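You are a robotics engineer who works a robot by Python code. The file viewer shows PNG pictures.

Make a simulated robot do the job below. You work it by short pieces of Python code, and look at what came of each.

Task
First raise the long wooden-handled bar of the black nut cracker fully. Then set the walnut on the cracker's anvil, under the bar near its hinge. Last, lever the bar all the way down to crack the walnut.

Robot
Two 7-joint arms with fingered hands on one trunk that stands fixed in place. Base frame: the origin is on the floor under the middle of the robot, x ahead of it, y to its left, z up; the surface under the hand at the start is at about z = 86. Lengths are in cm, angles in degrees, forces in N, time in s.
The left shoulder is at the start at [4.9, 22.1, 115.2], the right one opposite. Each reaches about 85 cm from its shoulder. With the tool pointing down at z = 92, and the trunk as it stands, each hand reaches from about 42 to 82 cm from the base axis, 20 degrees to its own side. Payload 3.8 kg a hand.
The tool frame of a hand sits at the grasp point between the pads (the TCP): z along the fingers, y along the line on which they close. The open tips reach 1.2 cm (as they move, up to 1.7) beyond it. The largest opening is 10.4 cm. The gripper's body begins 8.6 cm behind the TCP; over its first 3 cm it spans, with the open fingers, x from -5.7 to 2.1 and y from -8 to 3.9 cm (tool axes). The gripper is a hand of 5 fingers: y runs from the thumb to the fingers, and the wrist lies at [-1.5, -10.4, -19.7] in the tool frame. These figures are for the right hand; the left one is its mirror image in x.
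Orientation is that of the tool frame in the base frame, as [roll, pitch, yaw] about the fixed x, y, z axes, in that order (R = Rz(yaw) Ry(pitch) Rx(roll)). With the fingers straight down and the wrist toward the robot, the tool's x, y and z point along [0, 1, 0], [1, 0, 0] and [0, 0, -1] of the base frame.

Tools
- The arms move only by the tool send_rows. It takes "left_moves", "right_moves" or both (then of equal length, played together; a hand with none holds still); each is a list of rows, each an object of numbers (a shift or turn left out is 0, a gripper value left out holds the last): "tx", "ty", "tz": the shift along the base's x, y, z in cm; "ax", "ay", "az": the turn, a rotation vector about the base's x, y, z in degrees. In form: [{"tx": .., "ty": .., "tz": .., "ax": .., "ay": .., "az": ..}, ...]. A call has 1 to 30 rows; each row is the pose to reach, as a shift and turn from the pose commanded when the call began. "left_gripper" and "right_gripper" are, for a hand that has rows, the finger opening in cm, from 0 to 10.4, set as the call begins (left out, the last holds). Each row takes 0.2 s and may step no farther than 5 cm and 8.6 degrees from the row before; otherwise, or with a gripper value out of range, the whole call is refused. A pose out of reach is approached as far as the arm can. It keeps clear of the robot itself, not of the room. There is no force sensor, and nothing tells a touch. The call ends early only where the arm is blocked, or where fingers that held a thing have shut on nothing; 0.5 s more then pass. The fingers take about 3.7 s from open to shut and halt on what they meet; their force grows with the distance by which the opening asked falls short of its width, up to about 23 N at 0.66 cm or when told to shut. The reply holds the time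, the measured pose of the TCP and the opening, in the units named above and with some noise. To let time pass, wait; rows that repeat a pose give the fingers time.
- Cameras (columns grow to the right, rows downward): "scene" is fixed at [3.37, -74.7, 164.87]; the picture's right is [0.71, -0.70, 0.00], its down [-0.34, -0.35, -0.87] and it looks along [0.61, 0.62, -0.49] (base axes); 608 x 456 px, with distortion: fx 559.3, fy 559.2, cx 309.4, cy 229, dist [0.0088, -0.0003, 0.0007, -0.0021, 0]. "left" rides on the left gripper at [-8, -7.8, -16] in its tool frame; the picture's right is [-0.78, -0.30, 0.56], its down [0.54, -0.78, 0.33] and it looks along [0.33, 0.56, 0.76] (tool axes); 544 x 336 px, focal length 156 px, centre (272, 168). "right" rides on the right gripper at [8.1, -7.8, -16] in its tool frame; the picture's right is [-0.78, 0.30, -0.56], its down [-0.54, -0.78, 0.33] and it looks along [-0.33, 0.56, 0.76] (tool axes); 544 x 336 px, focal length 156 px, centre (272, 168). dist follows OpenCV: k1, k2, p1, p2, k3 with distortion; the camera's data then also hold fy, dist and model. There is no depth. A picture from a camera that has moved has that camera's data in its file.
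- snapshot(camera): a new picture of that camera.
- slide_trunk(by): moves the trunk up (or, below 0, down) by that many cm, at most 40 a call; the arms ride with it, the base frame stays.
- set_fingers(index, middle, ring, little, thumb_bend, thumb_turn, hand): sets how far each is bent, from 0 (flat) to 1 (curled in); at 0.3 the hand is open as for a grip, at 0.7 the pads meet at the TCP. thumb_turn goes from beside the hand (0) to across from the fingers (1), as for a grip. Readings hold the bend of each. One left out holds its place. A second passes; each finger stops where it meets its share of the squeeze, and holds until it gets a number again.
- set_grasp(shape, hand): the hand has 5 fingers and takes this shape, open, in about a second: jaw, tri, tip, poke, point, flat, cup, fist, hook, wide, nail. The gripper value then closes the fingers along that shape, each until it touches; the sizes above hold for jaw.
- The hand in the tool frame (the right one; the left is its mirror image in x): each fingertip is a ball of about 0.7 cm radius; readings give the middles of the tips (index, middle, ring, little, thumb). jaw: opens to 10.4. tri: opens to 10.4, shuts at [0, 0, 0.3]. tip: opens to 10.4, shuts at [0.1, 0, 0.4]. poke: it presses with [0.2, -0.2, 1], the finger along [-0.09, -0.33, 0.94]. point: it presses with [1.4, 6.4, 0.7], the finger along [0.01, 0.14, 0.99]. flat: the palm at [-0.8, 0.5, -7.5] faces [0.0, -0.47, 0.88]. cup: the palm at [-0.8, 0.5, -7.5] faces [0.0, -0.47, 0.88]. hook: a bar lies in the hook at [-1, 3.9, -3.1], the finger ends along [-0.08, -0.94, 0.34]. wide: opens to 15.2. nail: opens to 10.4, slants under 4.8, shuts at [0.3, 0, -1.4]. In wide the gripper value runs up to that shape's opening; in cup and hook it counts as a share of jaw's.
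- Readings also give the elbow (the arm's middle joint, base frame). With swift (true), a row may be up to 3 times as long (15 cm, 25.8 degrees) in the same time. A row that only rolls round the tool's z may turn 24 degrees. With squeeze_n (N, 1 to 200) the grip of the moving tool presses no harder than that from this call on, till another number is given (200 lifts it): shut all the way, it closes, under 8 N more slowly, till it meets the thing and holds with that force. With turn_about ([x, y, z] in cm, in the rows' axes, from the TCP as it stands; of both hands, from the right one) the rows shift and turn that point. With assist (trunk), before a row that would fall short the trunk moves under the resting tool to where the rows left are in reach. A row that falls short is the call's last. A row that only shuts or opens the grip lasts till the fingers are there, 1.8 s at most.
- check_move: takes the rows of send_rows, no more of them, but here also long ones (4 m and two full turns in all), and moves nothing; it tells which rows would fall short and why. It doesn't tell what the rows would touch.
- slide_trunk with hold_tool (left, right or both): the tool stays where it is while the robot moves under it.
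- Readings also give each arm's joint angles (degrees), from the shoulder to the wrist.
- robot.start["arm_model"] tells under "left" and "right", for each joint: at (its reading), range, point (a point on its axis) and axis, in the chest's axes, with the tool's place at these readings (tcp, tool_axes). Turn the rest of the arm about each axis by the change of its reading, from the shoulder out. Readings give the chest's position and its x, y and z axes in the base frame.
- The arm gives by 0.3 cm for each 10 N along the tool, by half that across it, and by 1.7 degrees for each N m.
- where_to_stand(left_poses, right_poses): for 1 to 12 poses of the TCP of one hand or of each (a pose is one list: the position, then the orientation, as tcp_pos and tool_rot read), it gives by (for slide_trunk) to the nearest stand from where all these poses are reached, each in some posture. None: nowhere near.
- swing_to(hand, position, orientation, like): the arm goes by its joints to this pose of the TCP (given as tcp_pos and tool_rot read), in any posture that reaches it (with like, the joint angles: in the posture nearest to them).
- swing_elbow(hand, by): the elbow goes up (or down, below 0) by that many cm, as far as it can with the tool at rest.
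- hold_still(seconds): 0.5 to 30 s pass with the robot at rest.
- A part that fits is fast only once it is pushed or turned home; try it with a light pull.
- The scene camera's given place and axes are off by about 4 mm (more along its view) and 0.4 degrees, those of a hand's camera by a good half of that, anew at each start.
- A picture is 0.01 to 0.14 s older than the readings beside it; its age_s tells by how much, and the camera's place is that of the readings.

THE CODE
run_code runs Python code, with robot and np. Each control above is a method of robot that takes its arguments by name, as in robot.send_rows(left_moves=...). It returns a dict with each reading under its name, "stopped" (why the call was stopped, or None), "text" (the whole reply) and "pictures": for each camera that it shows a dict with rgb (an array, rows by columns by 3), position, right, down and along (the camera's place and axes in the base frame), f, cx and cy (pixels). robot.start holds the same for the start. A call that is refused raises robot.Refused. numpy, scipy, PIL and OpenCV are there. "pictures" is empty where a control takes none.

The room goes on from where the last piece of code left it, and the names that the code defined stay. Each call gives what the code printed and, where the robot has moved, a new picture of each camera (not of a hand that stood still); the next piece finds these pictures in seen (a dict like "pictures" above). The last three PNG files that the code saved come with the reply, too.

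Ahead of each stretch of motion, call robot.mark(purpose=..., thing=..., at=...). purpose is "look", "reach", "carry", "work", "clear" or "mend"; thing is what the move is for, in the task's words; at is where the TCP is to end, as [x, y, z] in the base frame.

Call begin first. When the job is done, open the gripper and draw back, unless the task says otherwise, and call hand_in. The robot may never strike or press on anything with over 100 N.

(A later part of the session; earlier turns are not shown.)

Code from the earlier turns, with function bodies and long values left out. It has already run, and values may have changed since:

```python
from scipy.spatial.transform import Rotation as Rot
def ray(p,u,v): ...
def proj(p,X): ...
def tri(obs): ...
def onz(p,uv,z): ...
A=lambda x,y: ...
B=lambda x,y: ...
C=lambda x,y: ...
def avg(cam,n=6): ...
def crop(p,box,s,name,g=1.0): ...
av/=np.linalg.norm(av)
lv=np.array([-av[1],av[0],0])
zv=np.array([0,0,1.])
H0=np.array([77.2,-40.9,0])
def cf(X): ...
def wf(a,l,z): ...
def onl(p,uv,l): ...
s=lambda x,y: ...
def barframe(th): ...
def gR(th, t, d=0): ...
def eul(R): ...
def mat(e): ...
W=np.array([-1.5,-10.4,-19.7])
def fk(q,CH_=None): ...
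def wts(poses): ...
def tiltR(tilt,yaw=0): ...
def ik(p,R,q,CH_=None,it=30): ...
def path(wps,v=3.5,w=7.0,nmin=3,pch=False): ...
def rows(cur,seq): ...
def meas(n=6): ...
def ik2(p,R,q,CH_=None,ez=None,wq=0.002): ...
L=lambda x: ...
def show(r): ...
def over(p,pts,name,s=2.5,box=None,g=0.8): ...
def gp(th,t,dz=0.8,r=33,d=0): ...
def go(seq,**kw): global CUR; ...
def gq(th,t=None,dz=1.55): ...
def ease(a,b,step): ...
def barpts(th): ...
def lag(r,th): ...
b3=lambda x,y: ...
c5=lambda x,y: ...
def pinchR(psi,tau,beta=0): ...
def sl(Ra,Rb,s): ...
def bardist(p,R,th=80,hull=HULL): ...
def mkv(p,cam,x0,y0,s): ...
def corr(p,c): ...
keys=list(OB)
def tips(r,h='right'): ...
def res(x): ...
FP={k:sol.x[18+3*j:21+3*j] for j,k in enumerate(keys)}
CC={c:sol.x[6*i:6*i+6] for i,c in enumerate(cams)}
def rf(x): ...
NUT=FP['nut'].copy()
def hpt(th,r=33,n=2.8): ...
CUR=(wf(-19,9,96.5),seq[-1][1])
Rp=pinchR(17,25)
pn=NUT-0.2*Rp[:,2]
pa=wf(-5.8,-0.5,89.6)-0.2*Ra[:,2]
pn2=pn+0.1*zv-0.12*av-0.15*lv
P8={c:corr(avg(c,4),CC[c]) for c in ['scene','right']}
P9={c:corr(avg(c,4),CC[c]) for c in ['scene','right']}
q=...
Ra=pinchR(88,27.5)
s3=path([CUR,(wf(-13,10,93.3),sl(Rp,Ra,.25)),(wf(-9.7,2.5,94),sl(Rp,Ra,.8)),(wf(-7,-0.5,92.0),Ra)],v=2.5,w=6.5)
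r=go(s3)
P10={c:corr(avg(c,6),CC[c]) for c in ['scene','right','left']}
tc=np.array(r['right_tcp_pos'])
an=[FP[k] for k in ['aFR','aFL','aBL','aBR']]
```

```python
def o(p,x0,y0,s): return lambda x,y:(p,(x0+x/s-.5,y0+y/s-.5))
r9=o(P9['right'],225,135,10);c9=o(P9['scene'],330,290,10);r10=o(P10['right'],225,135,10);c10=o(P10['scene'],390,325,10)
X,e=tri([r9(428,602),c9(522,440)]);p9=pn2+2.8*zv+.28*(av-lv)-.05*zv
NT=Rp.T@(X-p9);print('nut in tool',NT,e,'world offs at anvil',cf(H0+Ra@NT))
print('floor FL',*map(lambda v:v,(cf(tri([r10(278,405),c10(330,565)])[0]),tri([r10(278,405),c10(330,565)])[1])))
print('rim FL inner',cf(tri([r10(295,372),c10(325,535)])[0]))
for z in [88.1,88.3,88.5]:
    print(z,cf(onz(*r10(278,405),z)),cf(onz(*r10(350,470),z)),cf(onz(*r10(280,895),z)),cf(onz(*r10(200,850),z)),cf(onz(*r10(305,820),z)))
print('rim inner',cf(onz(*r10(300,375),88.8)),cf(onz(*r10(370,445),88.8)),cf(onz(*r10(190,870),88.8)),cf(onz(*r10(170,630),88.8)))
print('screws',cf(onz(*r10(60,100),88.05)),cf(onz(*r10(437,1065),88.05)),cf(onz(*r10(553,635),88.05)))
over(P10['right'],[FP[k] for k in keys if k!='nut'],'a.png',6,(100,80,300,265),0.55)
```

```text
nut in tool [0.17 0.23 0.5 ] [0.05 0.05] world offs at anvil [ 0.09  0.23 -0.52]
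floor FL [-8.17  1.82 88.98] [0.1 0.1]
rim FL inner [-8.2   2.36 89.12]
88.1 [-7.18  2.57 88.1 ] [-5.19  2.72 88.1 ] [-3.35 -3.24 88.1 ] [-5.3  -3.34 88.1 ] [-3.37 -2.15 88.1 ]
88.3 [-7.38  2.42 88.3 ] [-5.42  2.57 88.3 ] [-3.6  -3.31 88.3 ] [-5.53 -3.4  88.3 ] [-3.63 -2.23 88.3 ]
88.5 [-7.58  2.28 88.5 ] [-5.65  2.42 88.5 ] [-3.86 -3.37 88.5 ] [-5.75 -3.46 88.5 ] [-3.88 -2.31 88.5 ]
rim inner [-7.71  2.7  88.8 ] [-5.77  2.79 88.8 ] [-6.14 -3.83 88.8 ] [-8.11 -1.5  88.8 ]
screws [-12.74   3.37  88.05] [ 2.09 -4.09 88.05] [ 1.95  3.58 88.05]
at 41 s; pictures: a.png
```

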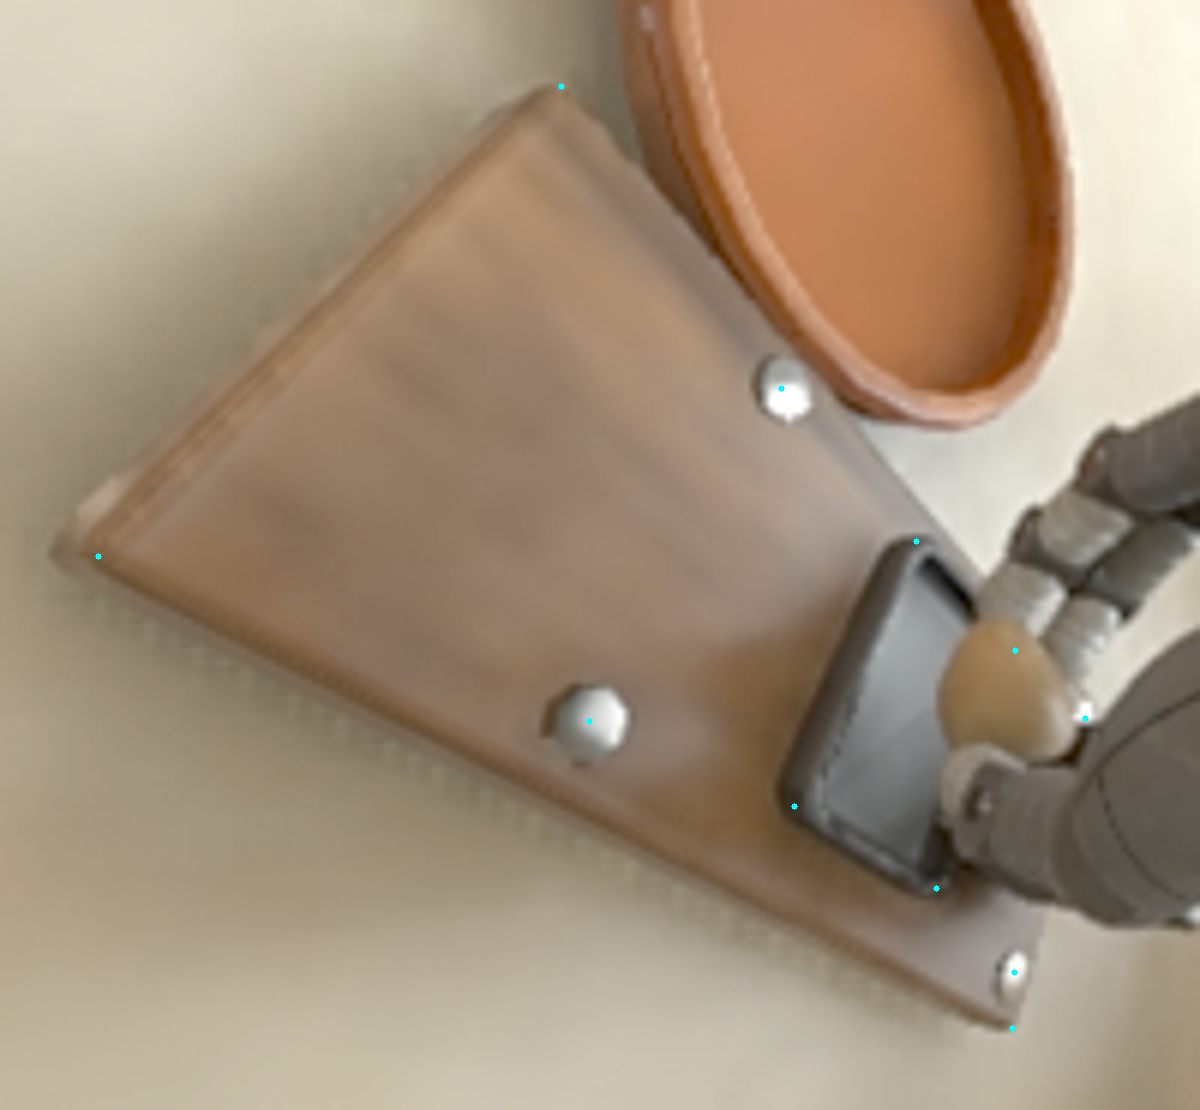

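```python
pa=wf(-5.8,-0.62,89.85)
robot.mark(purpose='carry',thing='walnut',at=L(pa))
r=go([(wf(-6.7,-0.53,91.7),Ra),(wf(-6.2,-0.58,91.1),Ra),(wf(-5.88,-0.62,90.5),Ra),(wf(-5.8,-0.62,90.1),Ra),(pa,Ra)])
P11={c:corr(avg(c,6),CC[c]) for c in ['scene','right','left']}
tc=np.array(r['right_tcp_pos'])
over(P11['right'],[tc]+tips(r)+an,'a.png',10,(225,135,335,245),0.55)
over(P11['scene'],[tc]+tips(r)+an,'b.png',10,(390,325,505,425),0.55)
over(P11['left'],an,'c.png',10,(355,20,455,130),0.55)
```

```text
stopped None t 42.1 cf [-5.81 -0.49 89.9 ] rot [179.6, 27.6, 132.7] w 2.15 
 q [116.0, 58.9, -71.3, 77.8, 81.4, -65.9, -33.5] elbow [-30.19 -37.08  96.9 ] 
 tips [[0.82, 1.98, 0.43], [-0.91, 1.66, 0.31], [-2.48, -0.5, -6.37], [-3.77, -0.62, -6.98], [0.01, -2.13, 0.3]] [0.6, 0.64, 1.0, 1.0, 0.62, 1.0]
 err alz [-0.01  0.13  0.05] rot err [ 0.35 -0.11 -0.26]
at 42 s; pictures: scene, right, a.png, b.png, c.png
```

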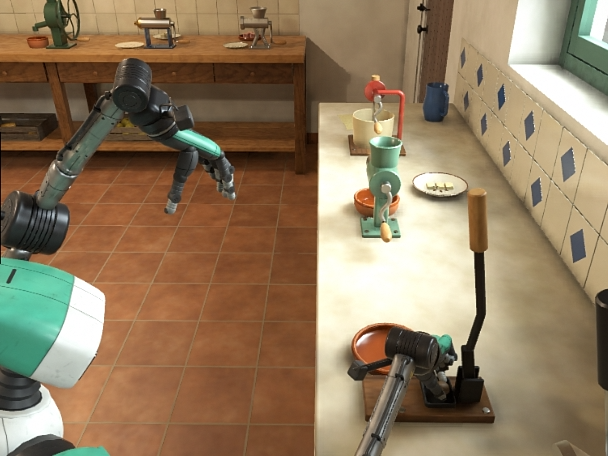

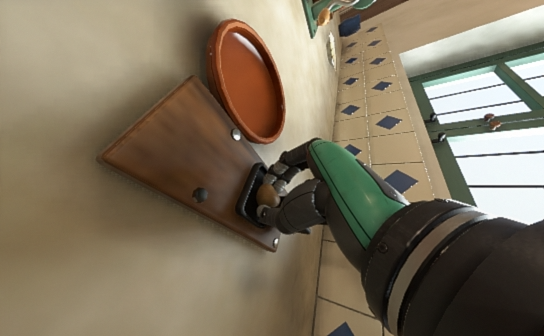

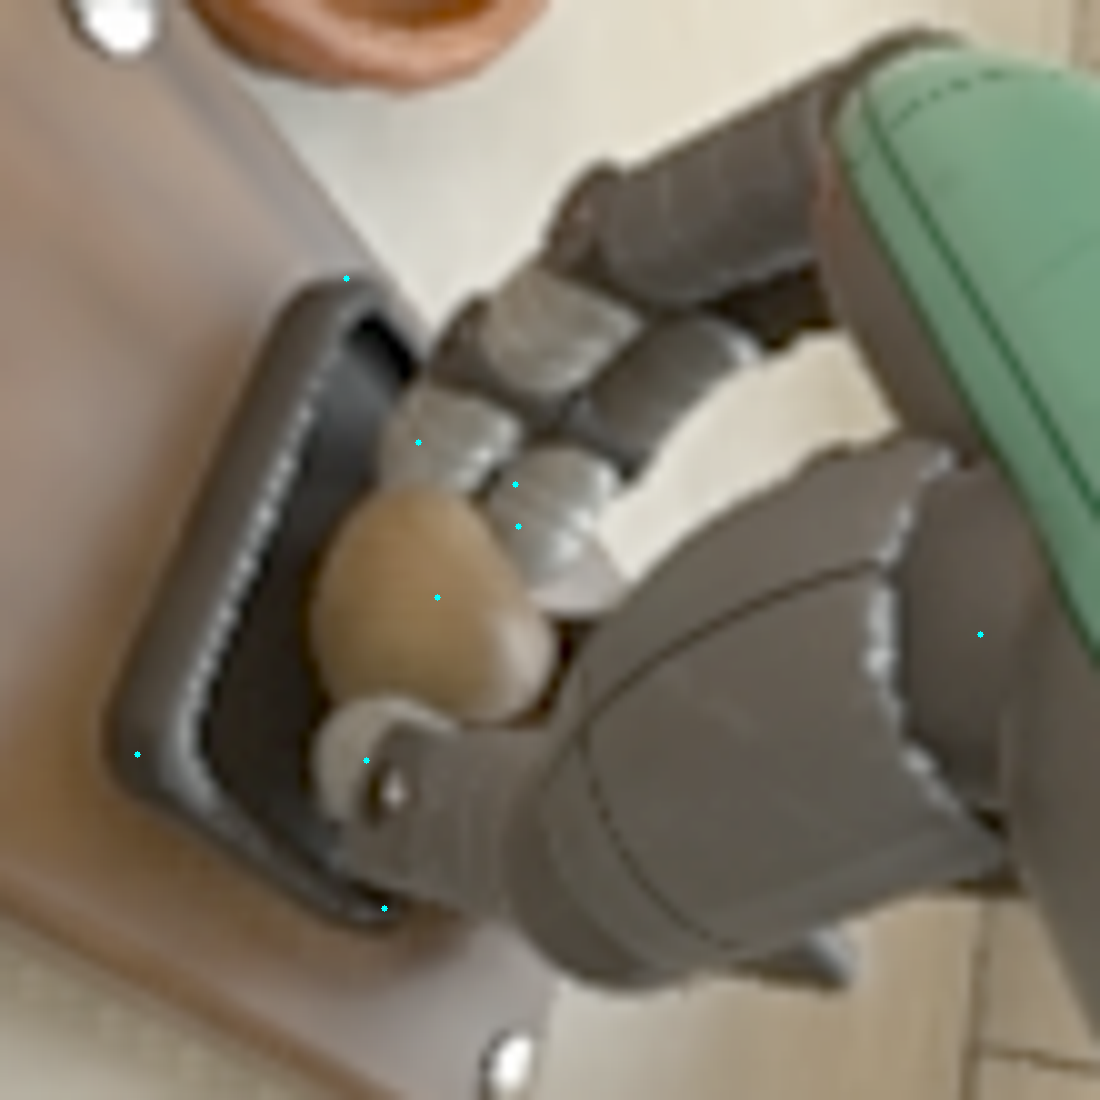

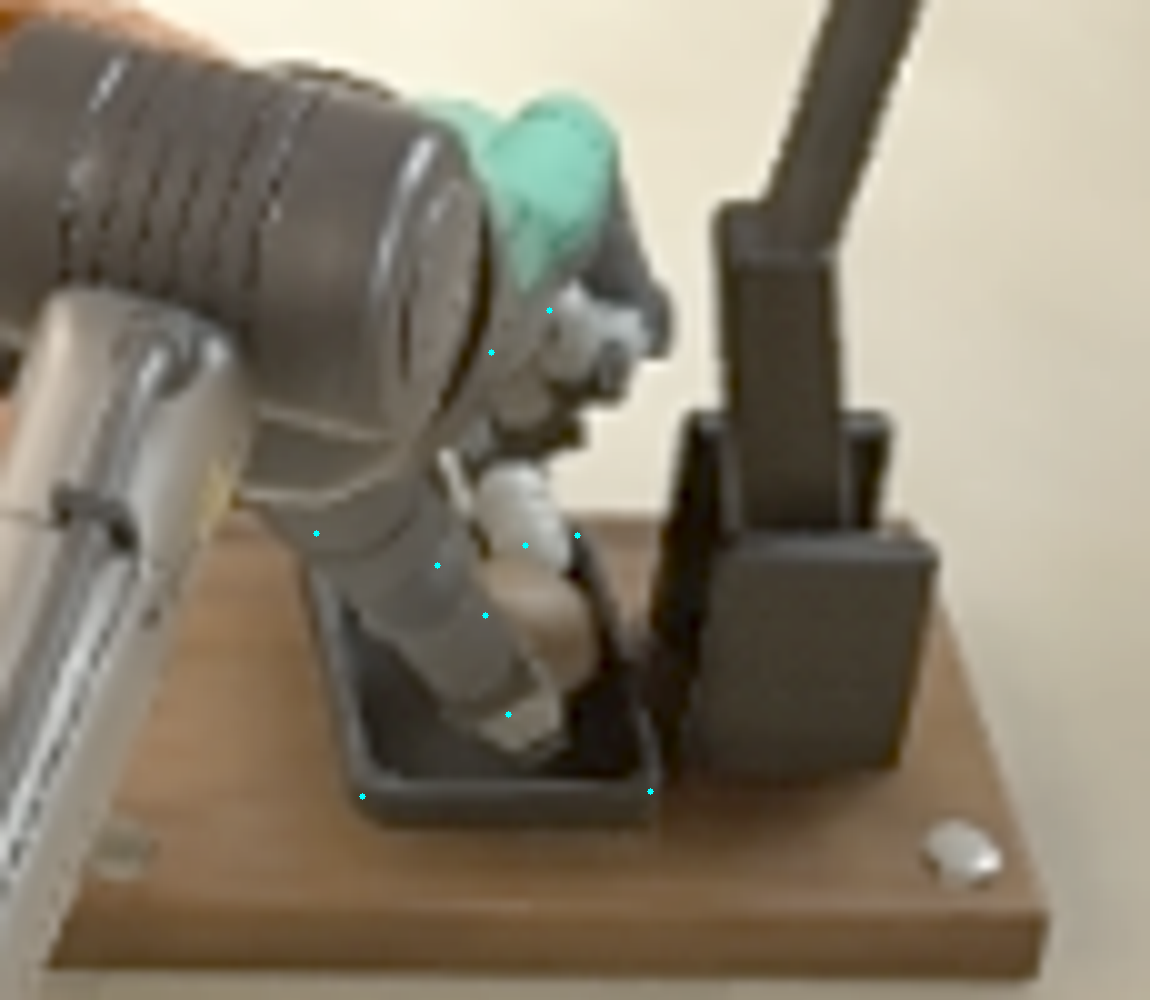

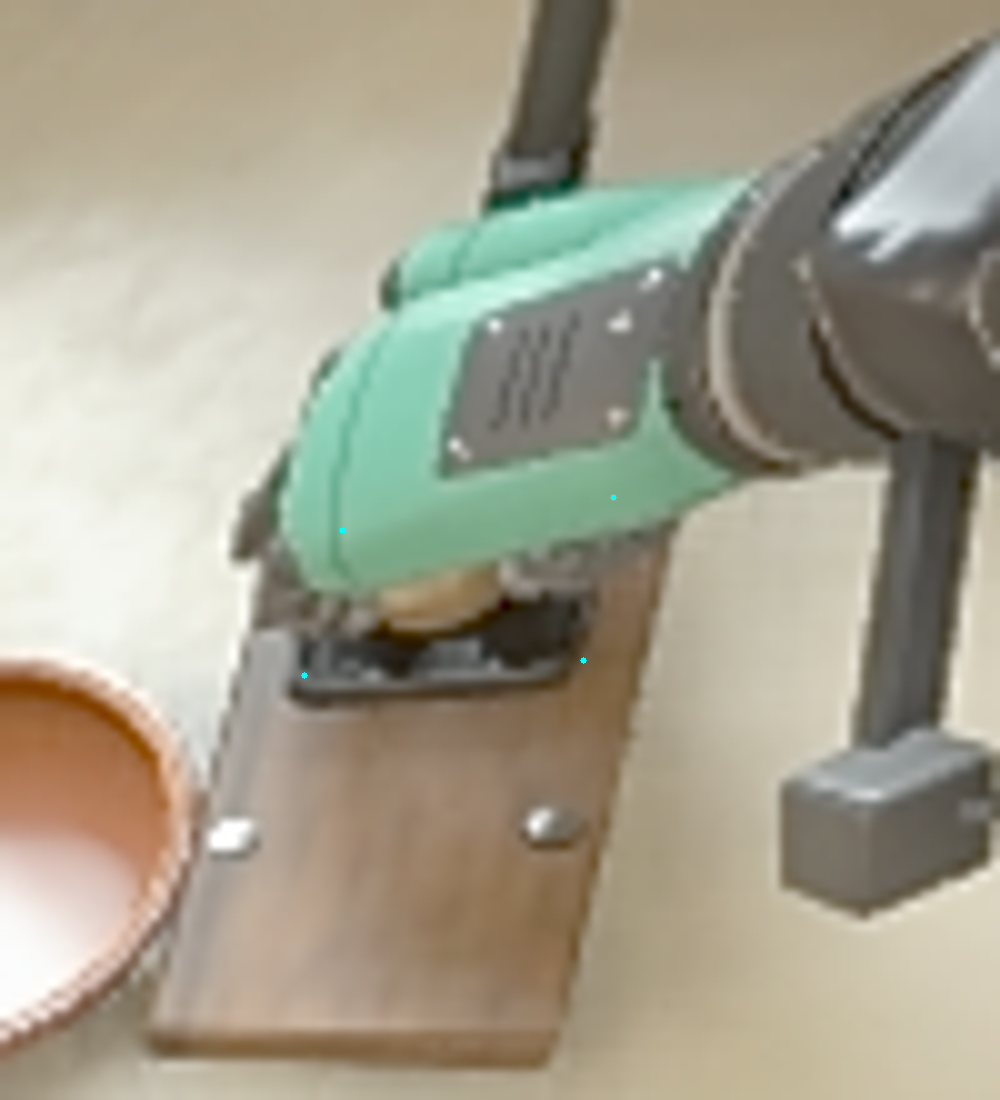

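```python
pc=wf(-9.5,-1.2,95.5)
robot.mark(purpose='clear',thing='walnut',at=L(pc))
r=go([(pa,Ra),(pa,Ra),(pa+0.25*zv,Ra),(wf(-6.05,-0.55,90.8),Ra),(wf(-6.8,-0.5,92.1),Ra),(wf(-7.9,-0.6,93.6),Ra),(wf(-9,-0.9,94.9),Ra),(pc,Ra)],right_gripper=3.9)
P12={c:corr(avg(c,6),CC[c]) for c in ['scene','right','left']}
cen=[wf(-5.8,-0.42,89.5)]
over(P12['right'],cen+an,'a.png',10,(200,135,310,245),0.55)
over(P12['scene'],cen+an,'b.png',10,(390,325,505,425),0.55)
over(P12['left'],cen+an,'c.png',10,(355,20,455,130),0.55)
```

```text
stopped None t 45.1 cf [-9.58 -1.11 95.58] rot [179.9, 27.6, 133.2] w 3.88 
 q [122.7, 59.7, -71.1, 83.0, 82.3, -73.3, -29.1] elbow [-30.58 -37.52  98.51] 
 tips [[0.89, 2.76, 0.36], [-0.82, 2.53, 0.45], [-2.49, -0.77, -5.63], [-3.62, -0.84, -6.27], [-0.06, -2.77, 0.41]] [0.54, 0.55, 0.96, 0.96, 0.56, 1.0]
 err alz [-0.08  0.09  0.08] rot err [ 0.09 -0.1   0.1 ]
at 45 s; pictures: scene, right, a.png, b.png, c.png
```

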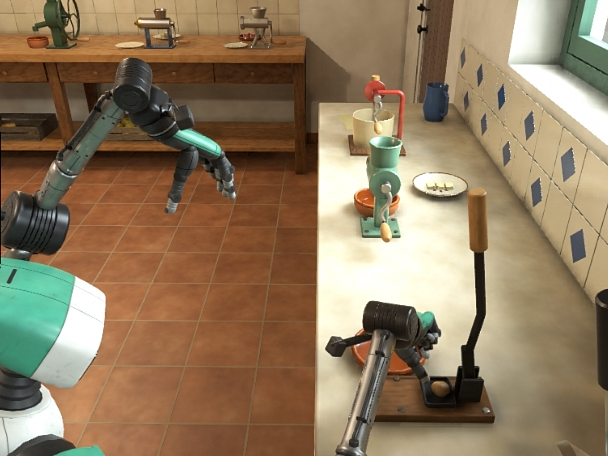

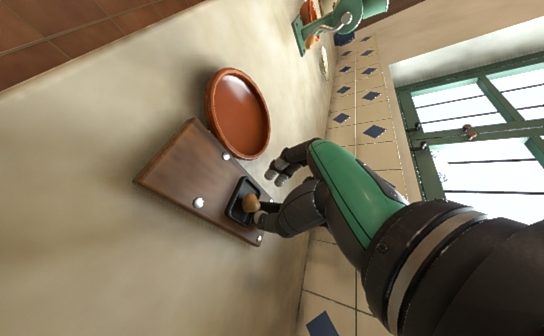

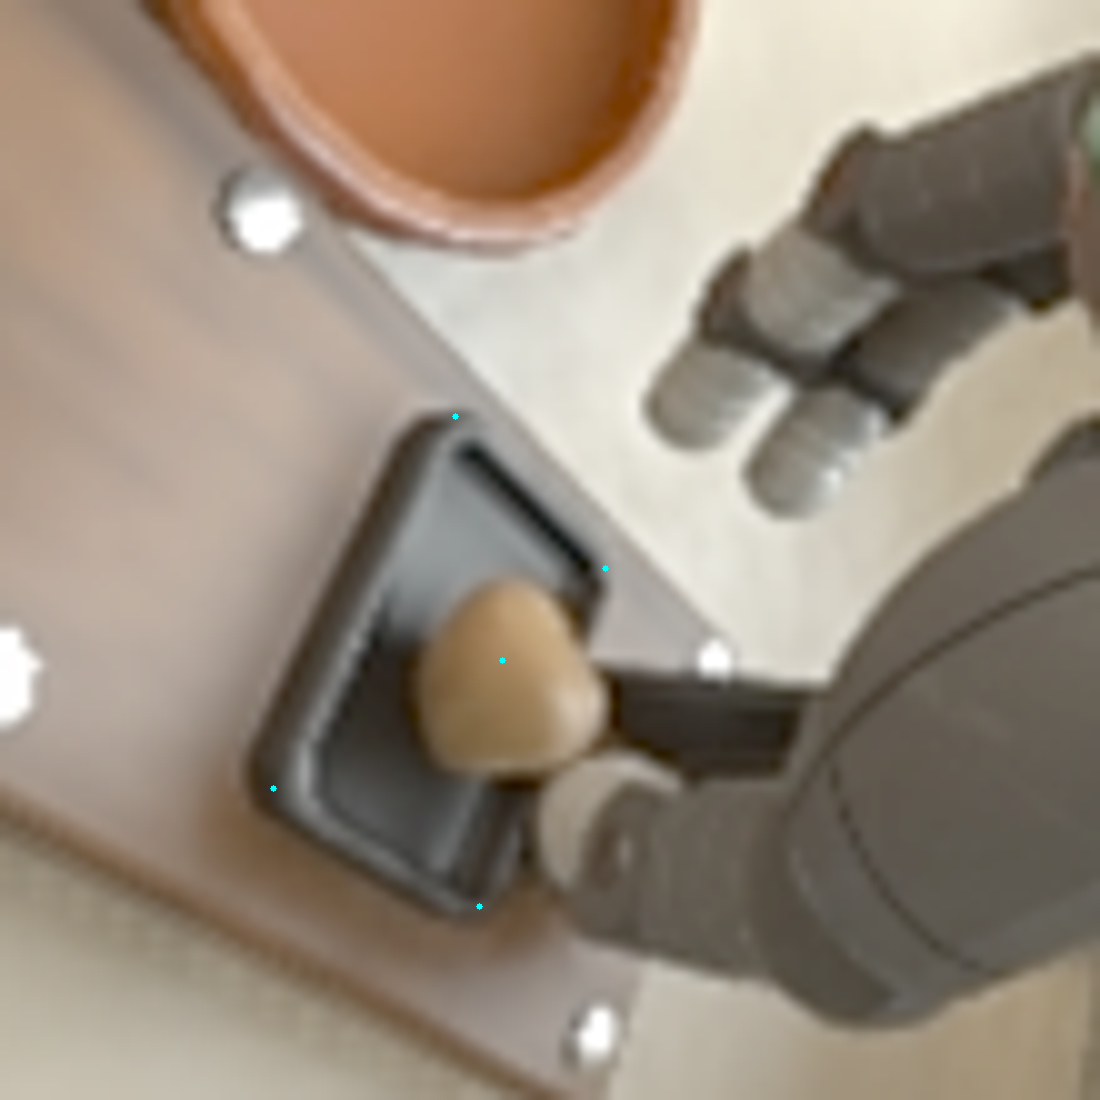

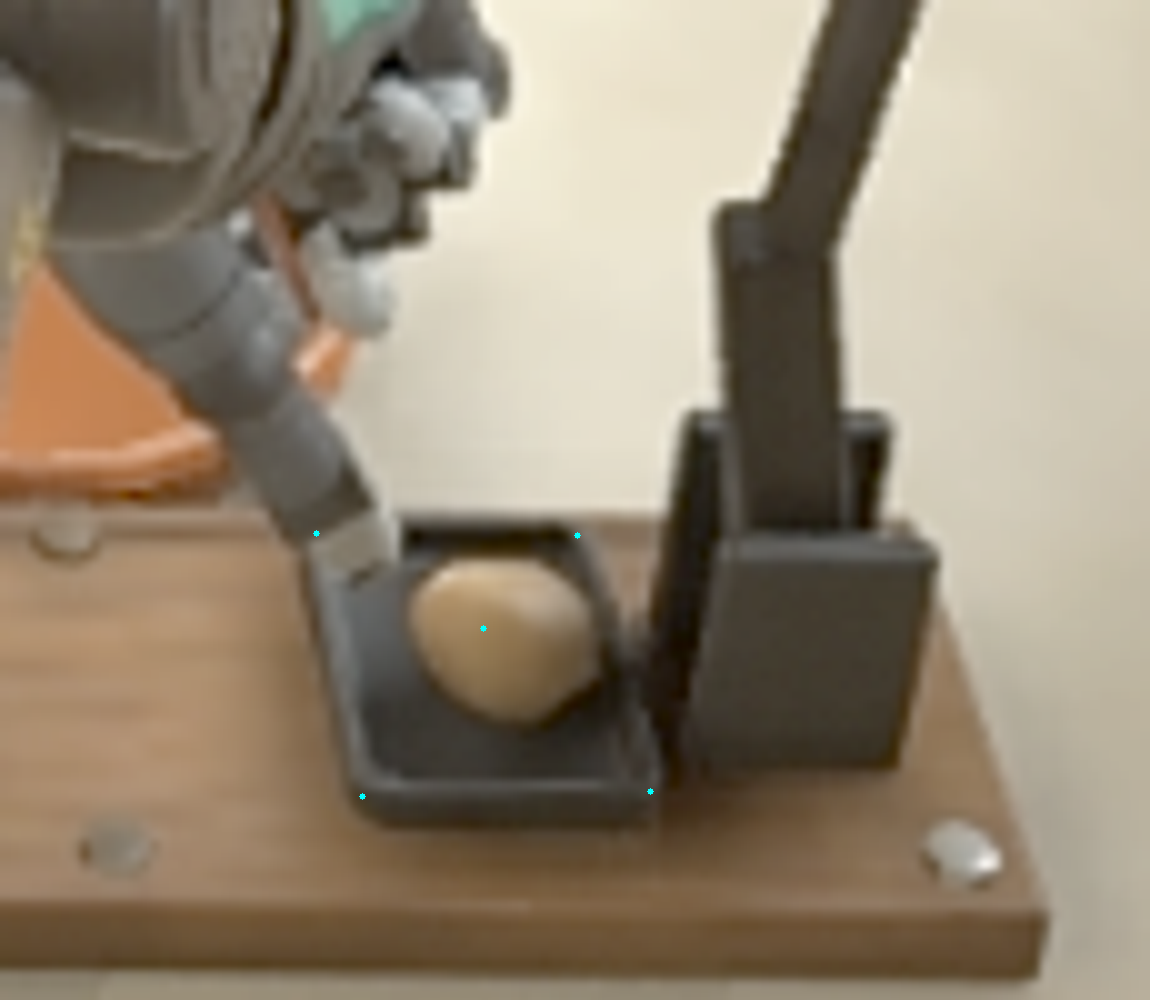

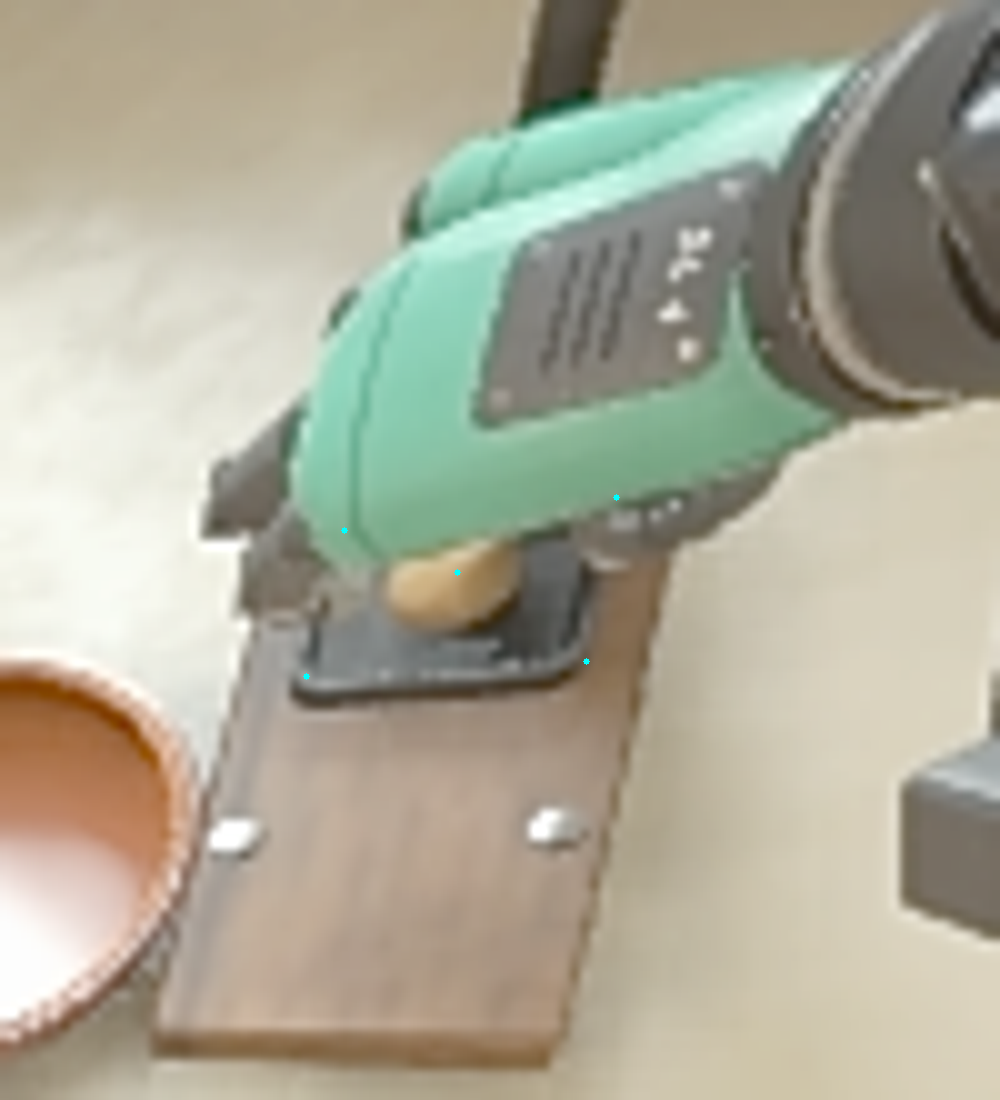

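```python
X,e=tri([o(P12['right'],200,135,10)(508,685),o(P12['scene'],390,325,10)(508,638)]);print('nut',cf(X),e)
def chest(by): 
    s=by/-17;return [np.array([.95+7.45*s,0,115.8-19.24*s]),Rot.from_euler('y',7.8+15.5*s,degrees=True).as_matrix()]
HT=np.array([0,0.3,-5.8])
def gd(th,t,off=(0,0,0),r_=34):
    R=gR(th,t);return hpt(th,r_)-R@(HT+np.array(off)),R
TH=79.7
tt=lambda th:30+(85-30)*np.clip((th-8)/(TH-8),0,1)
pG,RG_=gd(TH,85)
w1=(wf(-11,-6,101),sl(Ra,RG_,.2))
for up,ez in [(17,None),(12,None),(12,-8)]:
    q=r['right_joint angles'];print('--',up,ez)
    for p,R in path([CUR,w1]): q,e,js=ik(p,R,q)
    print(cf(p),q.round(),round(e,2),cf(js[3]),cf(js[5]))
    for u in np.linspace(0,up,6): q,e,js=ik(w1[0]+u*zv,w1[1],q,chest(-17+u))
    C_=chest(-17+up);w2=(w1[0]+up*zv,w1[1]);print(q.round(),round(e,2),cf(js[3]),cf(js[5]))
    if ez: q,e,js=ik2(*w2,q,C_,ez=js[3][2]+ez)
    for p,R in path([w2,(pG-11.5*RG_[:,2],RG_),(pG,RG_)]): q,e,js=ik(p,R,q,C_)
    print(q.round(),round(e,2),cf(js[3]),cf(js[5]))
    for th in np.arange(76,-1,-4):
        q,e,js=ik(*gd(th,tt(th)),q,C_)
        if th%12==0:print(th,q.round(),round(e,2),cf(js[3]),cf(js[5]))
```

```text
nut [-5.39 -0.64 89.46] [0.02 0.02]
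-- 17 None
[-11.  -6. 101.] [123.  69. -64.  83.  97. -73. -18.] 0.0 [-31.91 -42.29  98.39] [-15.88 -20.58 117.25]
[109.  59. -72.  67.  98. -66. -25.] 0.0 [-35.84 -42.24 119.53] [-15.89 -20.58 134.25]
[ 97.  52. -76.  60. 131.  -9.  34.] 0.01 [-35.19 -38.63 115.88] [-12.86 -15.26 122.13]
72 [ 87.  57. -64.  71. 132. -11.  22.] 0.0 [-35.45 -41.15 113.2 ] [-15.36 -16.16 120.68]
60 [ 72.  60. -49.  84. 135. -15.   4.] 0.0 [-36.35 -43.8  109.77] [-18.87 -17.22 118.24]
48 [ 60.  63. -41.  93. 136. -20. -11.] 0.0 [-37.35 -45.92 107.85] [-22.01 -17.85 115.67]
36 [ 54.  65. -40. 101. 133. -23. -21.] 0.0 [-38.13 -47.66 107.22] [-24.94 -18.04 112.93]
24 [ 52.  68. -45. 106. 125. -24. -26.] 0.0 [-38.52 -48.78 107.4 ] [-27.75 -17.77 109.93]
12 [ 54.  69. -55. 109. 109. -23. -24.] 0.0 [-38.5  -48.96 107.73] [-30.45 -17.06 106.52]
0 [ 53.  68. -63. 110.  89. -15. -20.] 0.0 [-38.68 -48.61 106.69] [-32.95 -16.72 100.83]
-- 12 None
[-11.  -6. 101.] [123.  69. -64.  83.  97. -73. -18.] 0.0 [-31.91 -42.29  98.39] [-15.88 -20.58 117.25]
[113.  62. -70.  73.  97. -68. -23.] 0.0 [-34.62 -42.46 113.3 ] [-15.88 -20.58 129.25]
[110.  55. -79.  64. 109. -13.  59.] 0.01 [-33.93 -38.65 112.49] [-12.85 -15.26 122.13]
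72 [102.  60. -71.  75. 115. -13.  45.] 0.0 [-34.1  -41.18 110.34] [-15.37 -16.16 120.68]
60 [ 88.  65. -56.  88. 125. -16.  22.] 0.0 [-34.76 -43.86 107.19] [-18.87 -17.22 118.24]
48 [ 76.  68. -47.  98. 130. -20.   4.] 0.0 [-35.64 -45.98 105.31] [-22.01 -17.85 115.67]
36 [ 68.  71. -45. 106. 130. -23.  -9.] 0.0 [-36.44 -47.77 104.7 ] [-24.94 -18.04 112.93]
24 [ 66.  74. -48. 112. 123. -25. -15.] 0.0 [-36.98 -48.96 104.81] [-27.75 -17.77 109.93]
12 [ 67.  75. -55. 116. 106. -26. -13.] 0.0 [-37.12 -49.25 104.82] [-30.45 -17.06 106.52]
0 [ 64.  74. -63. 119.  84. -19.  -8.] 0.0 [-37.29 -49.22 103.86] [-32.95 -16.72 100.83]
-- 12 -8
[-11.  -6. 101.] [123.  69. -64.  83.  97. -73. -18.] 0.0 [-31.91 -42.29  98.39] [-15.88 -20.58 117.25]
[113.  62. -70.  73.  97. -68. -23.] 0.0 [-34.62 -42.46 113.3 ] [-15.88 -20.58 129.25]
[ 80.  23.   5.  64.  52. -48.  48.] 0.01 [-36.49 -26.01 101.89] [-12.86 -15.26 122.13]
72 [ 73.  23.   6.  75.  59. -51.  41.] 0.0 [-37.23 -27.09  98.62] [-15.36 -16.16 120.68]
60 [ 63.  24.   7.  88.  69. -55.  30.] 0.0 [-38.59 -29.04  94.68] [-18.87 -17.22 118.24]
48 [ 54.  25.   7.  98.  76. -60.  18.] 0.0 [-40.09 -31.28  91.65] [-22.01 -17.85 115.67]
36 [ 46.  27.   6. 106.  80. -64.   6.] 0.0 [-41.62 -33.84  89.35] [-24.94 -18.04 112.93]
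24 [ 38.  29.   4. 112.  79. -66.  -4.] 0.0 [-43.08 -36.7   87.78] [-27.75 -17.77 109.93]
12 [ 31.  32.   0. 116.  74. -67. -13.] 0.0 [-44.34 -39.58  86.93] [-30.45 -17.05 106.52]
0 [ 22.  33.  -3. 119.  66. -60. -25.] 0.0 [-46.94 -42.31  85.54] [-32.95 -16.72 100.83]
at 45 s; pictures: none, as the robot has not moved
```

```python
robot.mark(purpose='reach',thing='wooden handle of the raised bar',at=L(pG))
r=go(path([CUR,w1]),right_gripper=8)
r=robot.slide_trunk(by=17);show(r);print(r['text'][-400:])
r=robot.set_grasp(shape='jaw',hand='right');show(r)
CH=[np.array(r['chest position']),np.array(r['chest axes']).T]
CUR=(w1[0]+17*zv,w1[1]);print(cf(CUR[0]),eul(CUR[1]))
HOPEN=[(0,-6,.2,.8),(0,-5.6,-3,1.1),(0,-5,-7,1.6),(.6,5.9,.4,.8),(-2.8,6,0,.8),(-4.3,5.7,-1.9,.8),(.8,5.8,-3.5,1),(-4.5,5,-4.5,1),(1,3,-7.5,1.2),(-4.6,3,-7.5,1.2),(-1.5,-10.4,-19.7,5.5),(8.1,-7.8,-16,2.5)]
s4=path([CUR,(pG-11.5*RG_[:,2]-2.0*av-1*zv,sl(CUR[1],RG_,.7)),(pG-7*RG_[:,2],RG_),(pG,RG_)],v=2.8)
print([round(bardist(p,R,TH,HOPEN),1) for p,R in s4])
print(robot.check_move(right_moves=rows(CUR,s4+[gd(th,tt(th)) for th in np.arange(72,-5,-6)]))['text'])
```

```text
stopped None t 46.9 cf [-11.06  -5.95 100.9 ] rot [164.6, 8.5, 120.0] w 7.9 
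 q [122.0, 68.7, -62.4, 83.3, 96.2, -73.2, -17.8] elbow [-31.95 -42.24  98.22] 
 tips [[0.85, 4.67, 0.43], [-0.92, 4.69, 0.37], [-2.49, -0.77, -5.63], [-3.62, -0.84, -6.27], [-0.03, -4.81, 0.23]] [0.39, 0.39, 0.96, 0.96, 0.41, 0.99]
 err alz [-0.06  0.05 -0.1 ] rot err [-0.16 -0.07  0.07]
stopped None t 49.5 cf [-11.    -5.93 117.73] rot [164.2, 8.5, 120.0] w 7.9 
 q [86.3, 48.3, -31.0, 67.6, 73.9, -80.0, -26.7] elbow [-35.34 -37.9  113.61] 
 tips [[0.85, 4.67, 0.43], [-0.92, 4.69, 0.37], [-2.49, -0.77, -5.63], [-3.62, -0.84, -6.27], [-0.03, -4.81, 0.23]] [0.39, 0.39, 0.96, 0.96, 0.41, 0.99]
ht_fingertips: [[0.85, 4.67, 0.43], [-0.92, 4.69, 0.37], [-2.49, -0.77, -5.63], [-3.62, -0.84, -6.27], [-0.03, -4.81, 0.23]]
right_joint angles: [86.3, 48.3, -31.0, 67.6, 73.9, -80.0, -26.7]
right_elbow: [25.42, -42.84, 113.61]
trunk travel left (down, up): [-23.0, 22.7]
chest position: [1.08, -0.05, 115.81]
chest axes: [[0.9908, 0.0001, -0.1351], [-0.0001, 1.0, 0.0004], [0.1351, -0.0004, 0.9908]]
stopped None t 50.4 cf [-11.01  -5.99 117.92] rot [164.3, 8.5, 120.0] w 10.28 
 q [86.8, 48.2, -31.2, 67.2, 73.9, -80.3, -26.8] elbow [-35.33 -37.58 113.81] 
 tips [[0.55, 5.59, 0.46], [-1.11, 5.75, 0.37], [-2.72, 5.02, 0.3], [-4.3, 4.89, -1.48], [0.07, -5.92, 0.18]] [0.32, 0.3, 0.37, 0.4, 0.33, 0.98]
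[-11.  -6. 118.] [164.46   8.39 119.91]
[np.float64(1.1), np.float64(0.9), np.float64(0.6), np.float64(0.4), np.float64(0.5), np.float64(0.7), np.float64(0.2), np.float64(0.1), np.float64(0.5), np.float64(1.0), np.float64(1.6), np.float64(2.3), np.float64(2.8), np.float64(3.2), np.float64(3.3), np.float64(3.3), np.float64(3.1), np.float64(2.1), np.float64(0.8), np.float64(0.4)]
Traceback (most recent call last):
  File "code35", line 11, in <module>
    print(robot.check_move(right_moves=rows(CUR,s4+[gd(th,tt(th)) for th in np.arange(72,-5,-6)]))['text'])
          ~~~~~~~~~~~~~~~~^^^^^^^^^^^^^^^^^^^^^^^^^^^^^^^^^^^^^^^^^^^^^^^^^^^^^^^^^^^^^^^^^^^^^^^^
Refused: the rows must be a list of 1 to 30 entries
at 50 s; pictures: scene, right, left
```

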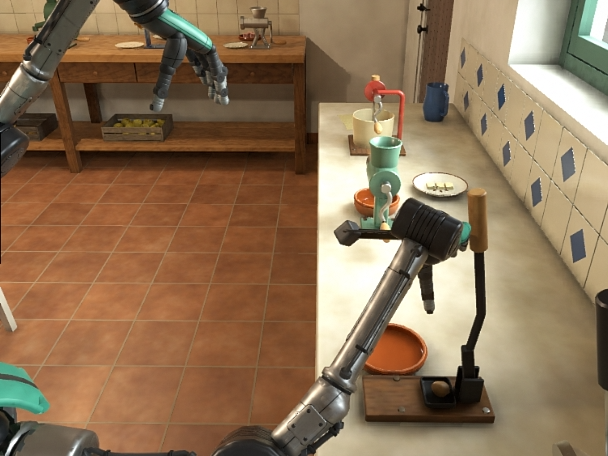

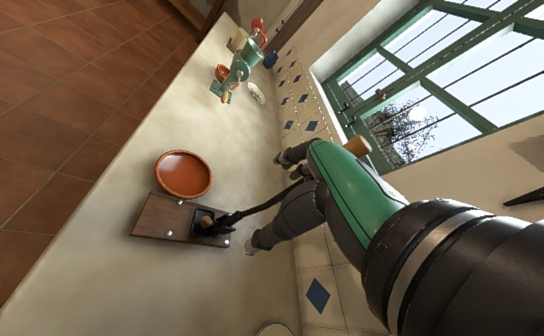

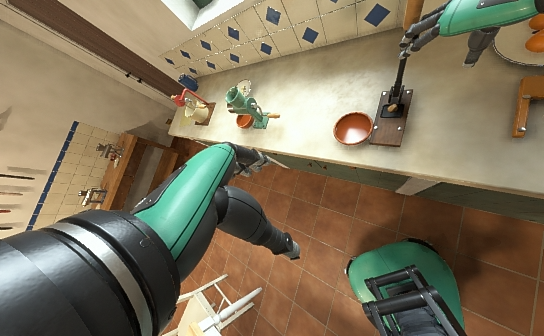

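```python
ppg=pG-6.5*RG_[:,2]
s4=path([CUR,(wf(-8.5,-8.3,120.5),sl(CUR[1],RG_,.33)),(wf(-5,-6.8,123.6),sl(CUR[1],RG_,.72)),(ppg,RG_),(pG-1.2*RG_[:,2],RG_)],v=3,w=7.5)
print([float(round(bardist(p,R,TH,HOPEN),1)) for p,R in s4])
press=np.linspace(wf(3,-40,105),wf(-5.6,-40,139),20)
print([float(round(np.linalg.norm(press-(p+R@W),axis=1).min(),1)) for p,R in s4])
print(robot.check_move(right_moves=rows(CUR,s4+[gd(th,tt(th)) for th in np.arange(77,-5,-9)]))['text'])
q=r['right_joint angles']
for p,R in s4+[gd(th,tt(th)) for th in np.arange(77,-5,-9)]:
    q,e,js=ik(p,R,q);print(cf(p),q.round(),round(e,2),cf(js[3]),cf(js[5]))
```

```text
[1.2, 1.3, 1.3, 1.6, 2.1, 1.8, 1.7, 1.8, 2.1, 2.5, 2.9, 3.2, 3.3, 3.3, 3.2, 2.7, 1.8, 1.2]
[21.7, 20.1, 18.2, 16.5, 15.0, 13.9, 13.1, 12.7, 12.6, 12.9, 13.6, 14.7, 16.4, 18.7, 21.6, 23.8, 25.4, 26.0]
every row is in reach
right fingertips at the last pose, as now bent (base frame): [[57.5, -11.1, 89.0], [58.8, -12.2, 89.2], [59.4, -13.9, 89.1], [59.8, -15.6, 90.7], [51.1, -18.9, 83.5]]
[-10.84  -6.21 118.17] [ 87.  48. -30.  67.  75. -80. -26.] 0.01 [-35.18 -37.99 113.8 ] [-15.49 -21.17 134.14]
[-10.45  -6.69 118.59] [ 85.  49. -28.  66.  77. -79. -23.] 0.0 [-35.2  -38.4  113.56] [-14.59 -22.58 133.78]
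[ -9.93  -7.29 119.13] [ 84.  50. -26.  64.  79. -78. -20.] 0.0 [-35.24 -38.91 113.2 ] [-13.53 -24.31 133.19]
[ -9.38  -7.79 119.68] [ 83.  50. -23.  63.  82. -76. -17.] 0.0 [-35.29 -39.34 112.8 ] [-12.59 -25.86 132.47]
[ -8.8   -8.17 120.23] [ 81.  51. -21.  62.  84. -74. -13.] 0.0 [-35.35 -39.68 112.37] [-11.77 -27.18 131.64]
[ -8.17  -8.39 120.78] [ 79.  51. -18.  61.  86. -72.  -9.] 0.0 [-35.42 -39.89 111.91] [-11.05 -28.22 130.73]
[ -7.5   -8.41 121.35] [ 78.  51. -16.  60.  87. -69.  -6.] 0.0 [-35.48 -39.96 111.43] [-10.45 -28.93 129.75]
[ -6.81  -8.26 121.92] [ 76.  50. -14.  60.  89. -66.  -1.] 0.0 [-35.56 -39.92 110.9 ] [ -9.99 -29.33 128.74]
[ -6.14  -7.93 122.49] [ 75.  50. -12.  59.  90. -63.   3.] 0.0 [-35.64 -39.79 110.32] [ -9.7  -29.38 127.72]
[ -5.51  -7.41 123.07] [ 73.  49. -11.  60.  90. -59.   9.] 0.0 [-35.75 -39.58 109.67] [ -9.59 -29.1  126.71]
[ -4.95  -6.73 123.66] [ 71.  48. -10.  61.  90. -55.  14.] 0.0 [-35.88 -39.31 108.97] [ -9.69 -28.49 125.75]
[ -4.48  -5.83 124.23] [ 69.  47.  -9.  62.  89. -51.  21.] 0.0 [-36.03 -38.97 108.23] [-10.01 -27.5  124.83]
[ -4.15  -4.62 124.73] [ 68.  45.  -9.  64.  87. -45.  29.] 0.0 [-36.22 -38.5  107.46] [-10.58 -26.03 123.93]
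[ -3.99  -2.93 125.1 ] [ 67.  44. -10.  65.  84. -40.  38.] 0.0 [-36.43 -37.81 106.7 ] [-11.42 -23.93 123.01]
[ -4.04  -0.63 125.28] [ 67.  41. -12.  66.  79. -35.  47.] 0.0 [-36.6  -36.64 106.24] [-12.32 -21.2  122.25]
[ -4.23   1.78 125.26] [ 69.  39. -14.  64.  77. -33.  48.] 0.0 [-36.58 -34.99 106.67] [-12.51 -18.78 122.23]
[ -4.39   3.42 125.2 ] [ 71.  37. -15.  62.  75. -32.  48.] 0.0 [-36.62 -33.86 106.97] [-12.67 -17.14 122.18]
[ -4.46   4.11 125.18] [ 71.  36. -16.  61.  75. -32.  48.] 0.01 [-36.65 -33.38 107.11] [-12.75 -16.45 122.15]
[ -6.36   5.27 124.88] [ 69.  36. -16.  64.  76. -31.  45.] 0.0 [-36.89 -33.34 106.34] [-13.76 -15.59 121.63]
[-12.16   5.11 123.29] [ 61.  38. -13.  76.  85. -32.  34.] 0.0 [-37.66 -35.86 103.55] [-16.58 -16.56 119.89]
[-17.57   4.86 120.73] [ 53.  40. -11.  85.  92. -35.  22.] 0.0 [-38.66 -37.9  101.36] [-19.14 -17.29 118.03]
[-22.43   4.54 117.29] [ 46.  41.  -9.  92.  96. -38.  11.] 0.01 [-39.76 -39.64  99.6 ] [-21.5  -17.79 116.11]
[-26.6    4.15 113.09] [ 40.  42.  -8.  98.  98. -42.   1.] 0.01 [-40.82 -41.33  98.32] [-23.73 -18.02 114.1 ]
[-29.96   3.69 108.29] [ 35.  44.  -9. 103.  97. -44.  -7.] 0.01 [-41.72 -43.01  97.55] [-25.89 -18.   111.97]
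[-32.43   3.17 103.03] [ 31.  46. -11. 106.  94. -45. -14.] 0.01 [-42.39 -44.6   97.24] [-27.98 -17.73 109.67]
[-33.96   2.6   97.49] [ 28.  48. -15. 109.  88. -45. -18.] 0.01 [-42.82 -45.89  97.26] [-30.01 -17.21 107.13]
[-34.53   2.19  91.95] [ 24.  48. -19. 110.  79. -42. -22.] 0.01 [-43.53 -46.81  96.86] [-32.   -16.72 103.63]
[-34.2    2.19  86.61] [ 20.  47. -22. 109.  73. -35. -31.] 0.0 [-45.   -47.45  95.61] [-33.54 -16.72  98.54]
at 50 s; pictures: scene
```

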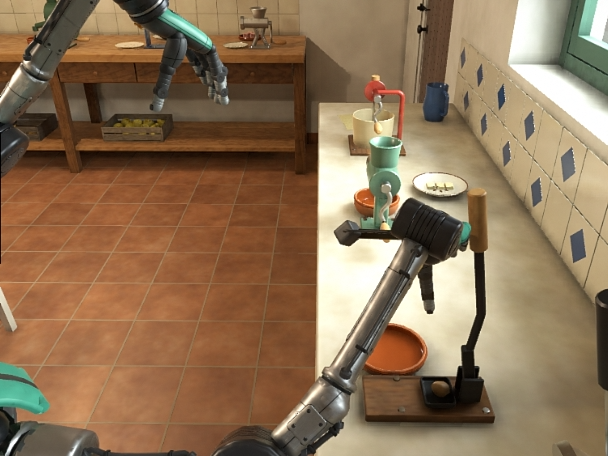

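```python
r=go(s4,right_gripper=8.5)
P13={c:corr(avg(c,4),CC[c]) for c in ['scene','right','left']}
hp=[hpt(TH,x) for x in (28,34,38)]
over(P13['right'],hp+tips(r),'a.png',6,(220,90,400,260),0.55)
over(P13['scene'],hp+tips(r),'b.png',8,(410,170,540,300),0.6)
over(P13['left'],hp,'c.png',7,(360,0,520,120),0.6)
```

```text
stopped None t 54.6 cf [ -4.33   4.18 125.15] rot [96.6, -79.4, 133.6] w 8.26 
 q [71.1, 35.5, -14.5, 61.2, 74.3, -32.6, 47.3] elbow [-36.6  -33.12 106.97] 
 tips [[0.58, 4.89, 0.38], [-1.06, 5.1, 0.41], [-2.73, 5.02, 0.05], [-4.19, 4.89, -1.54], [-0.05, -5.13, 0.21]] [0.38, 0.37, 0.37, 0.39, 0.38, 0.99]
 err alz [ 0.13  0.08 -0.03] rot err [-0.29 -0.3   0.03]
at 55 s; pictures: scene, right, a.png, b.png, c.png
```

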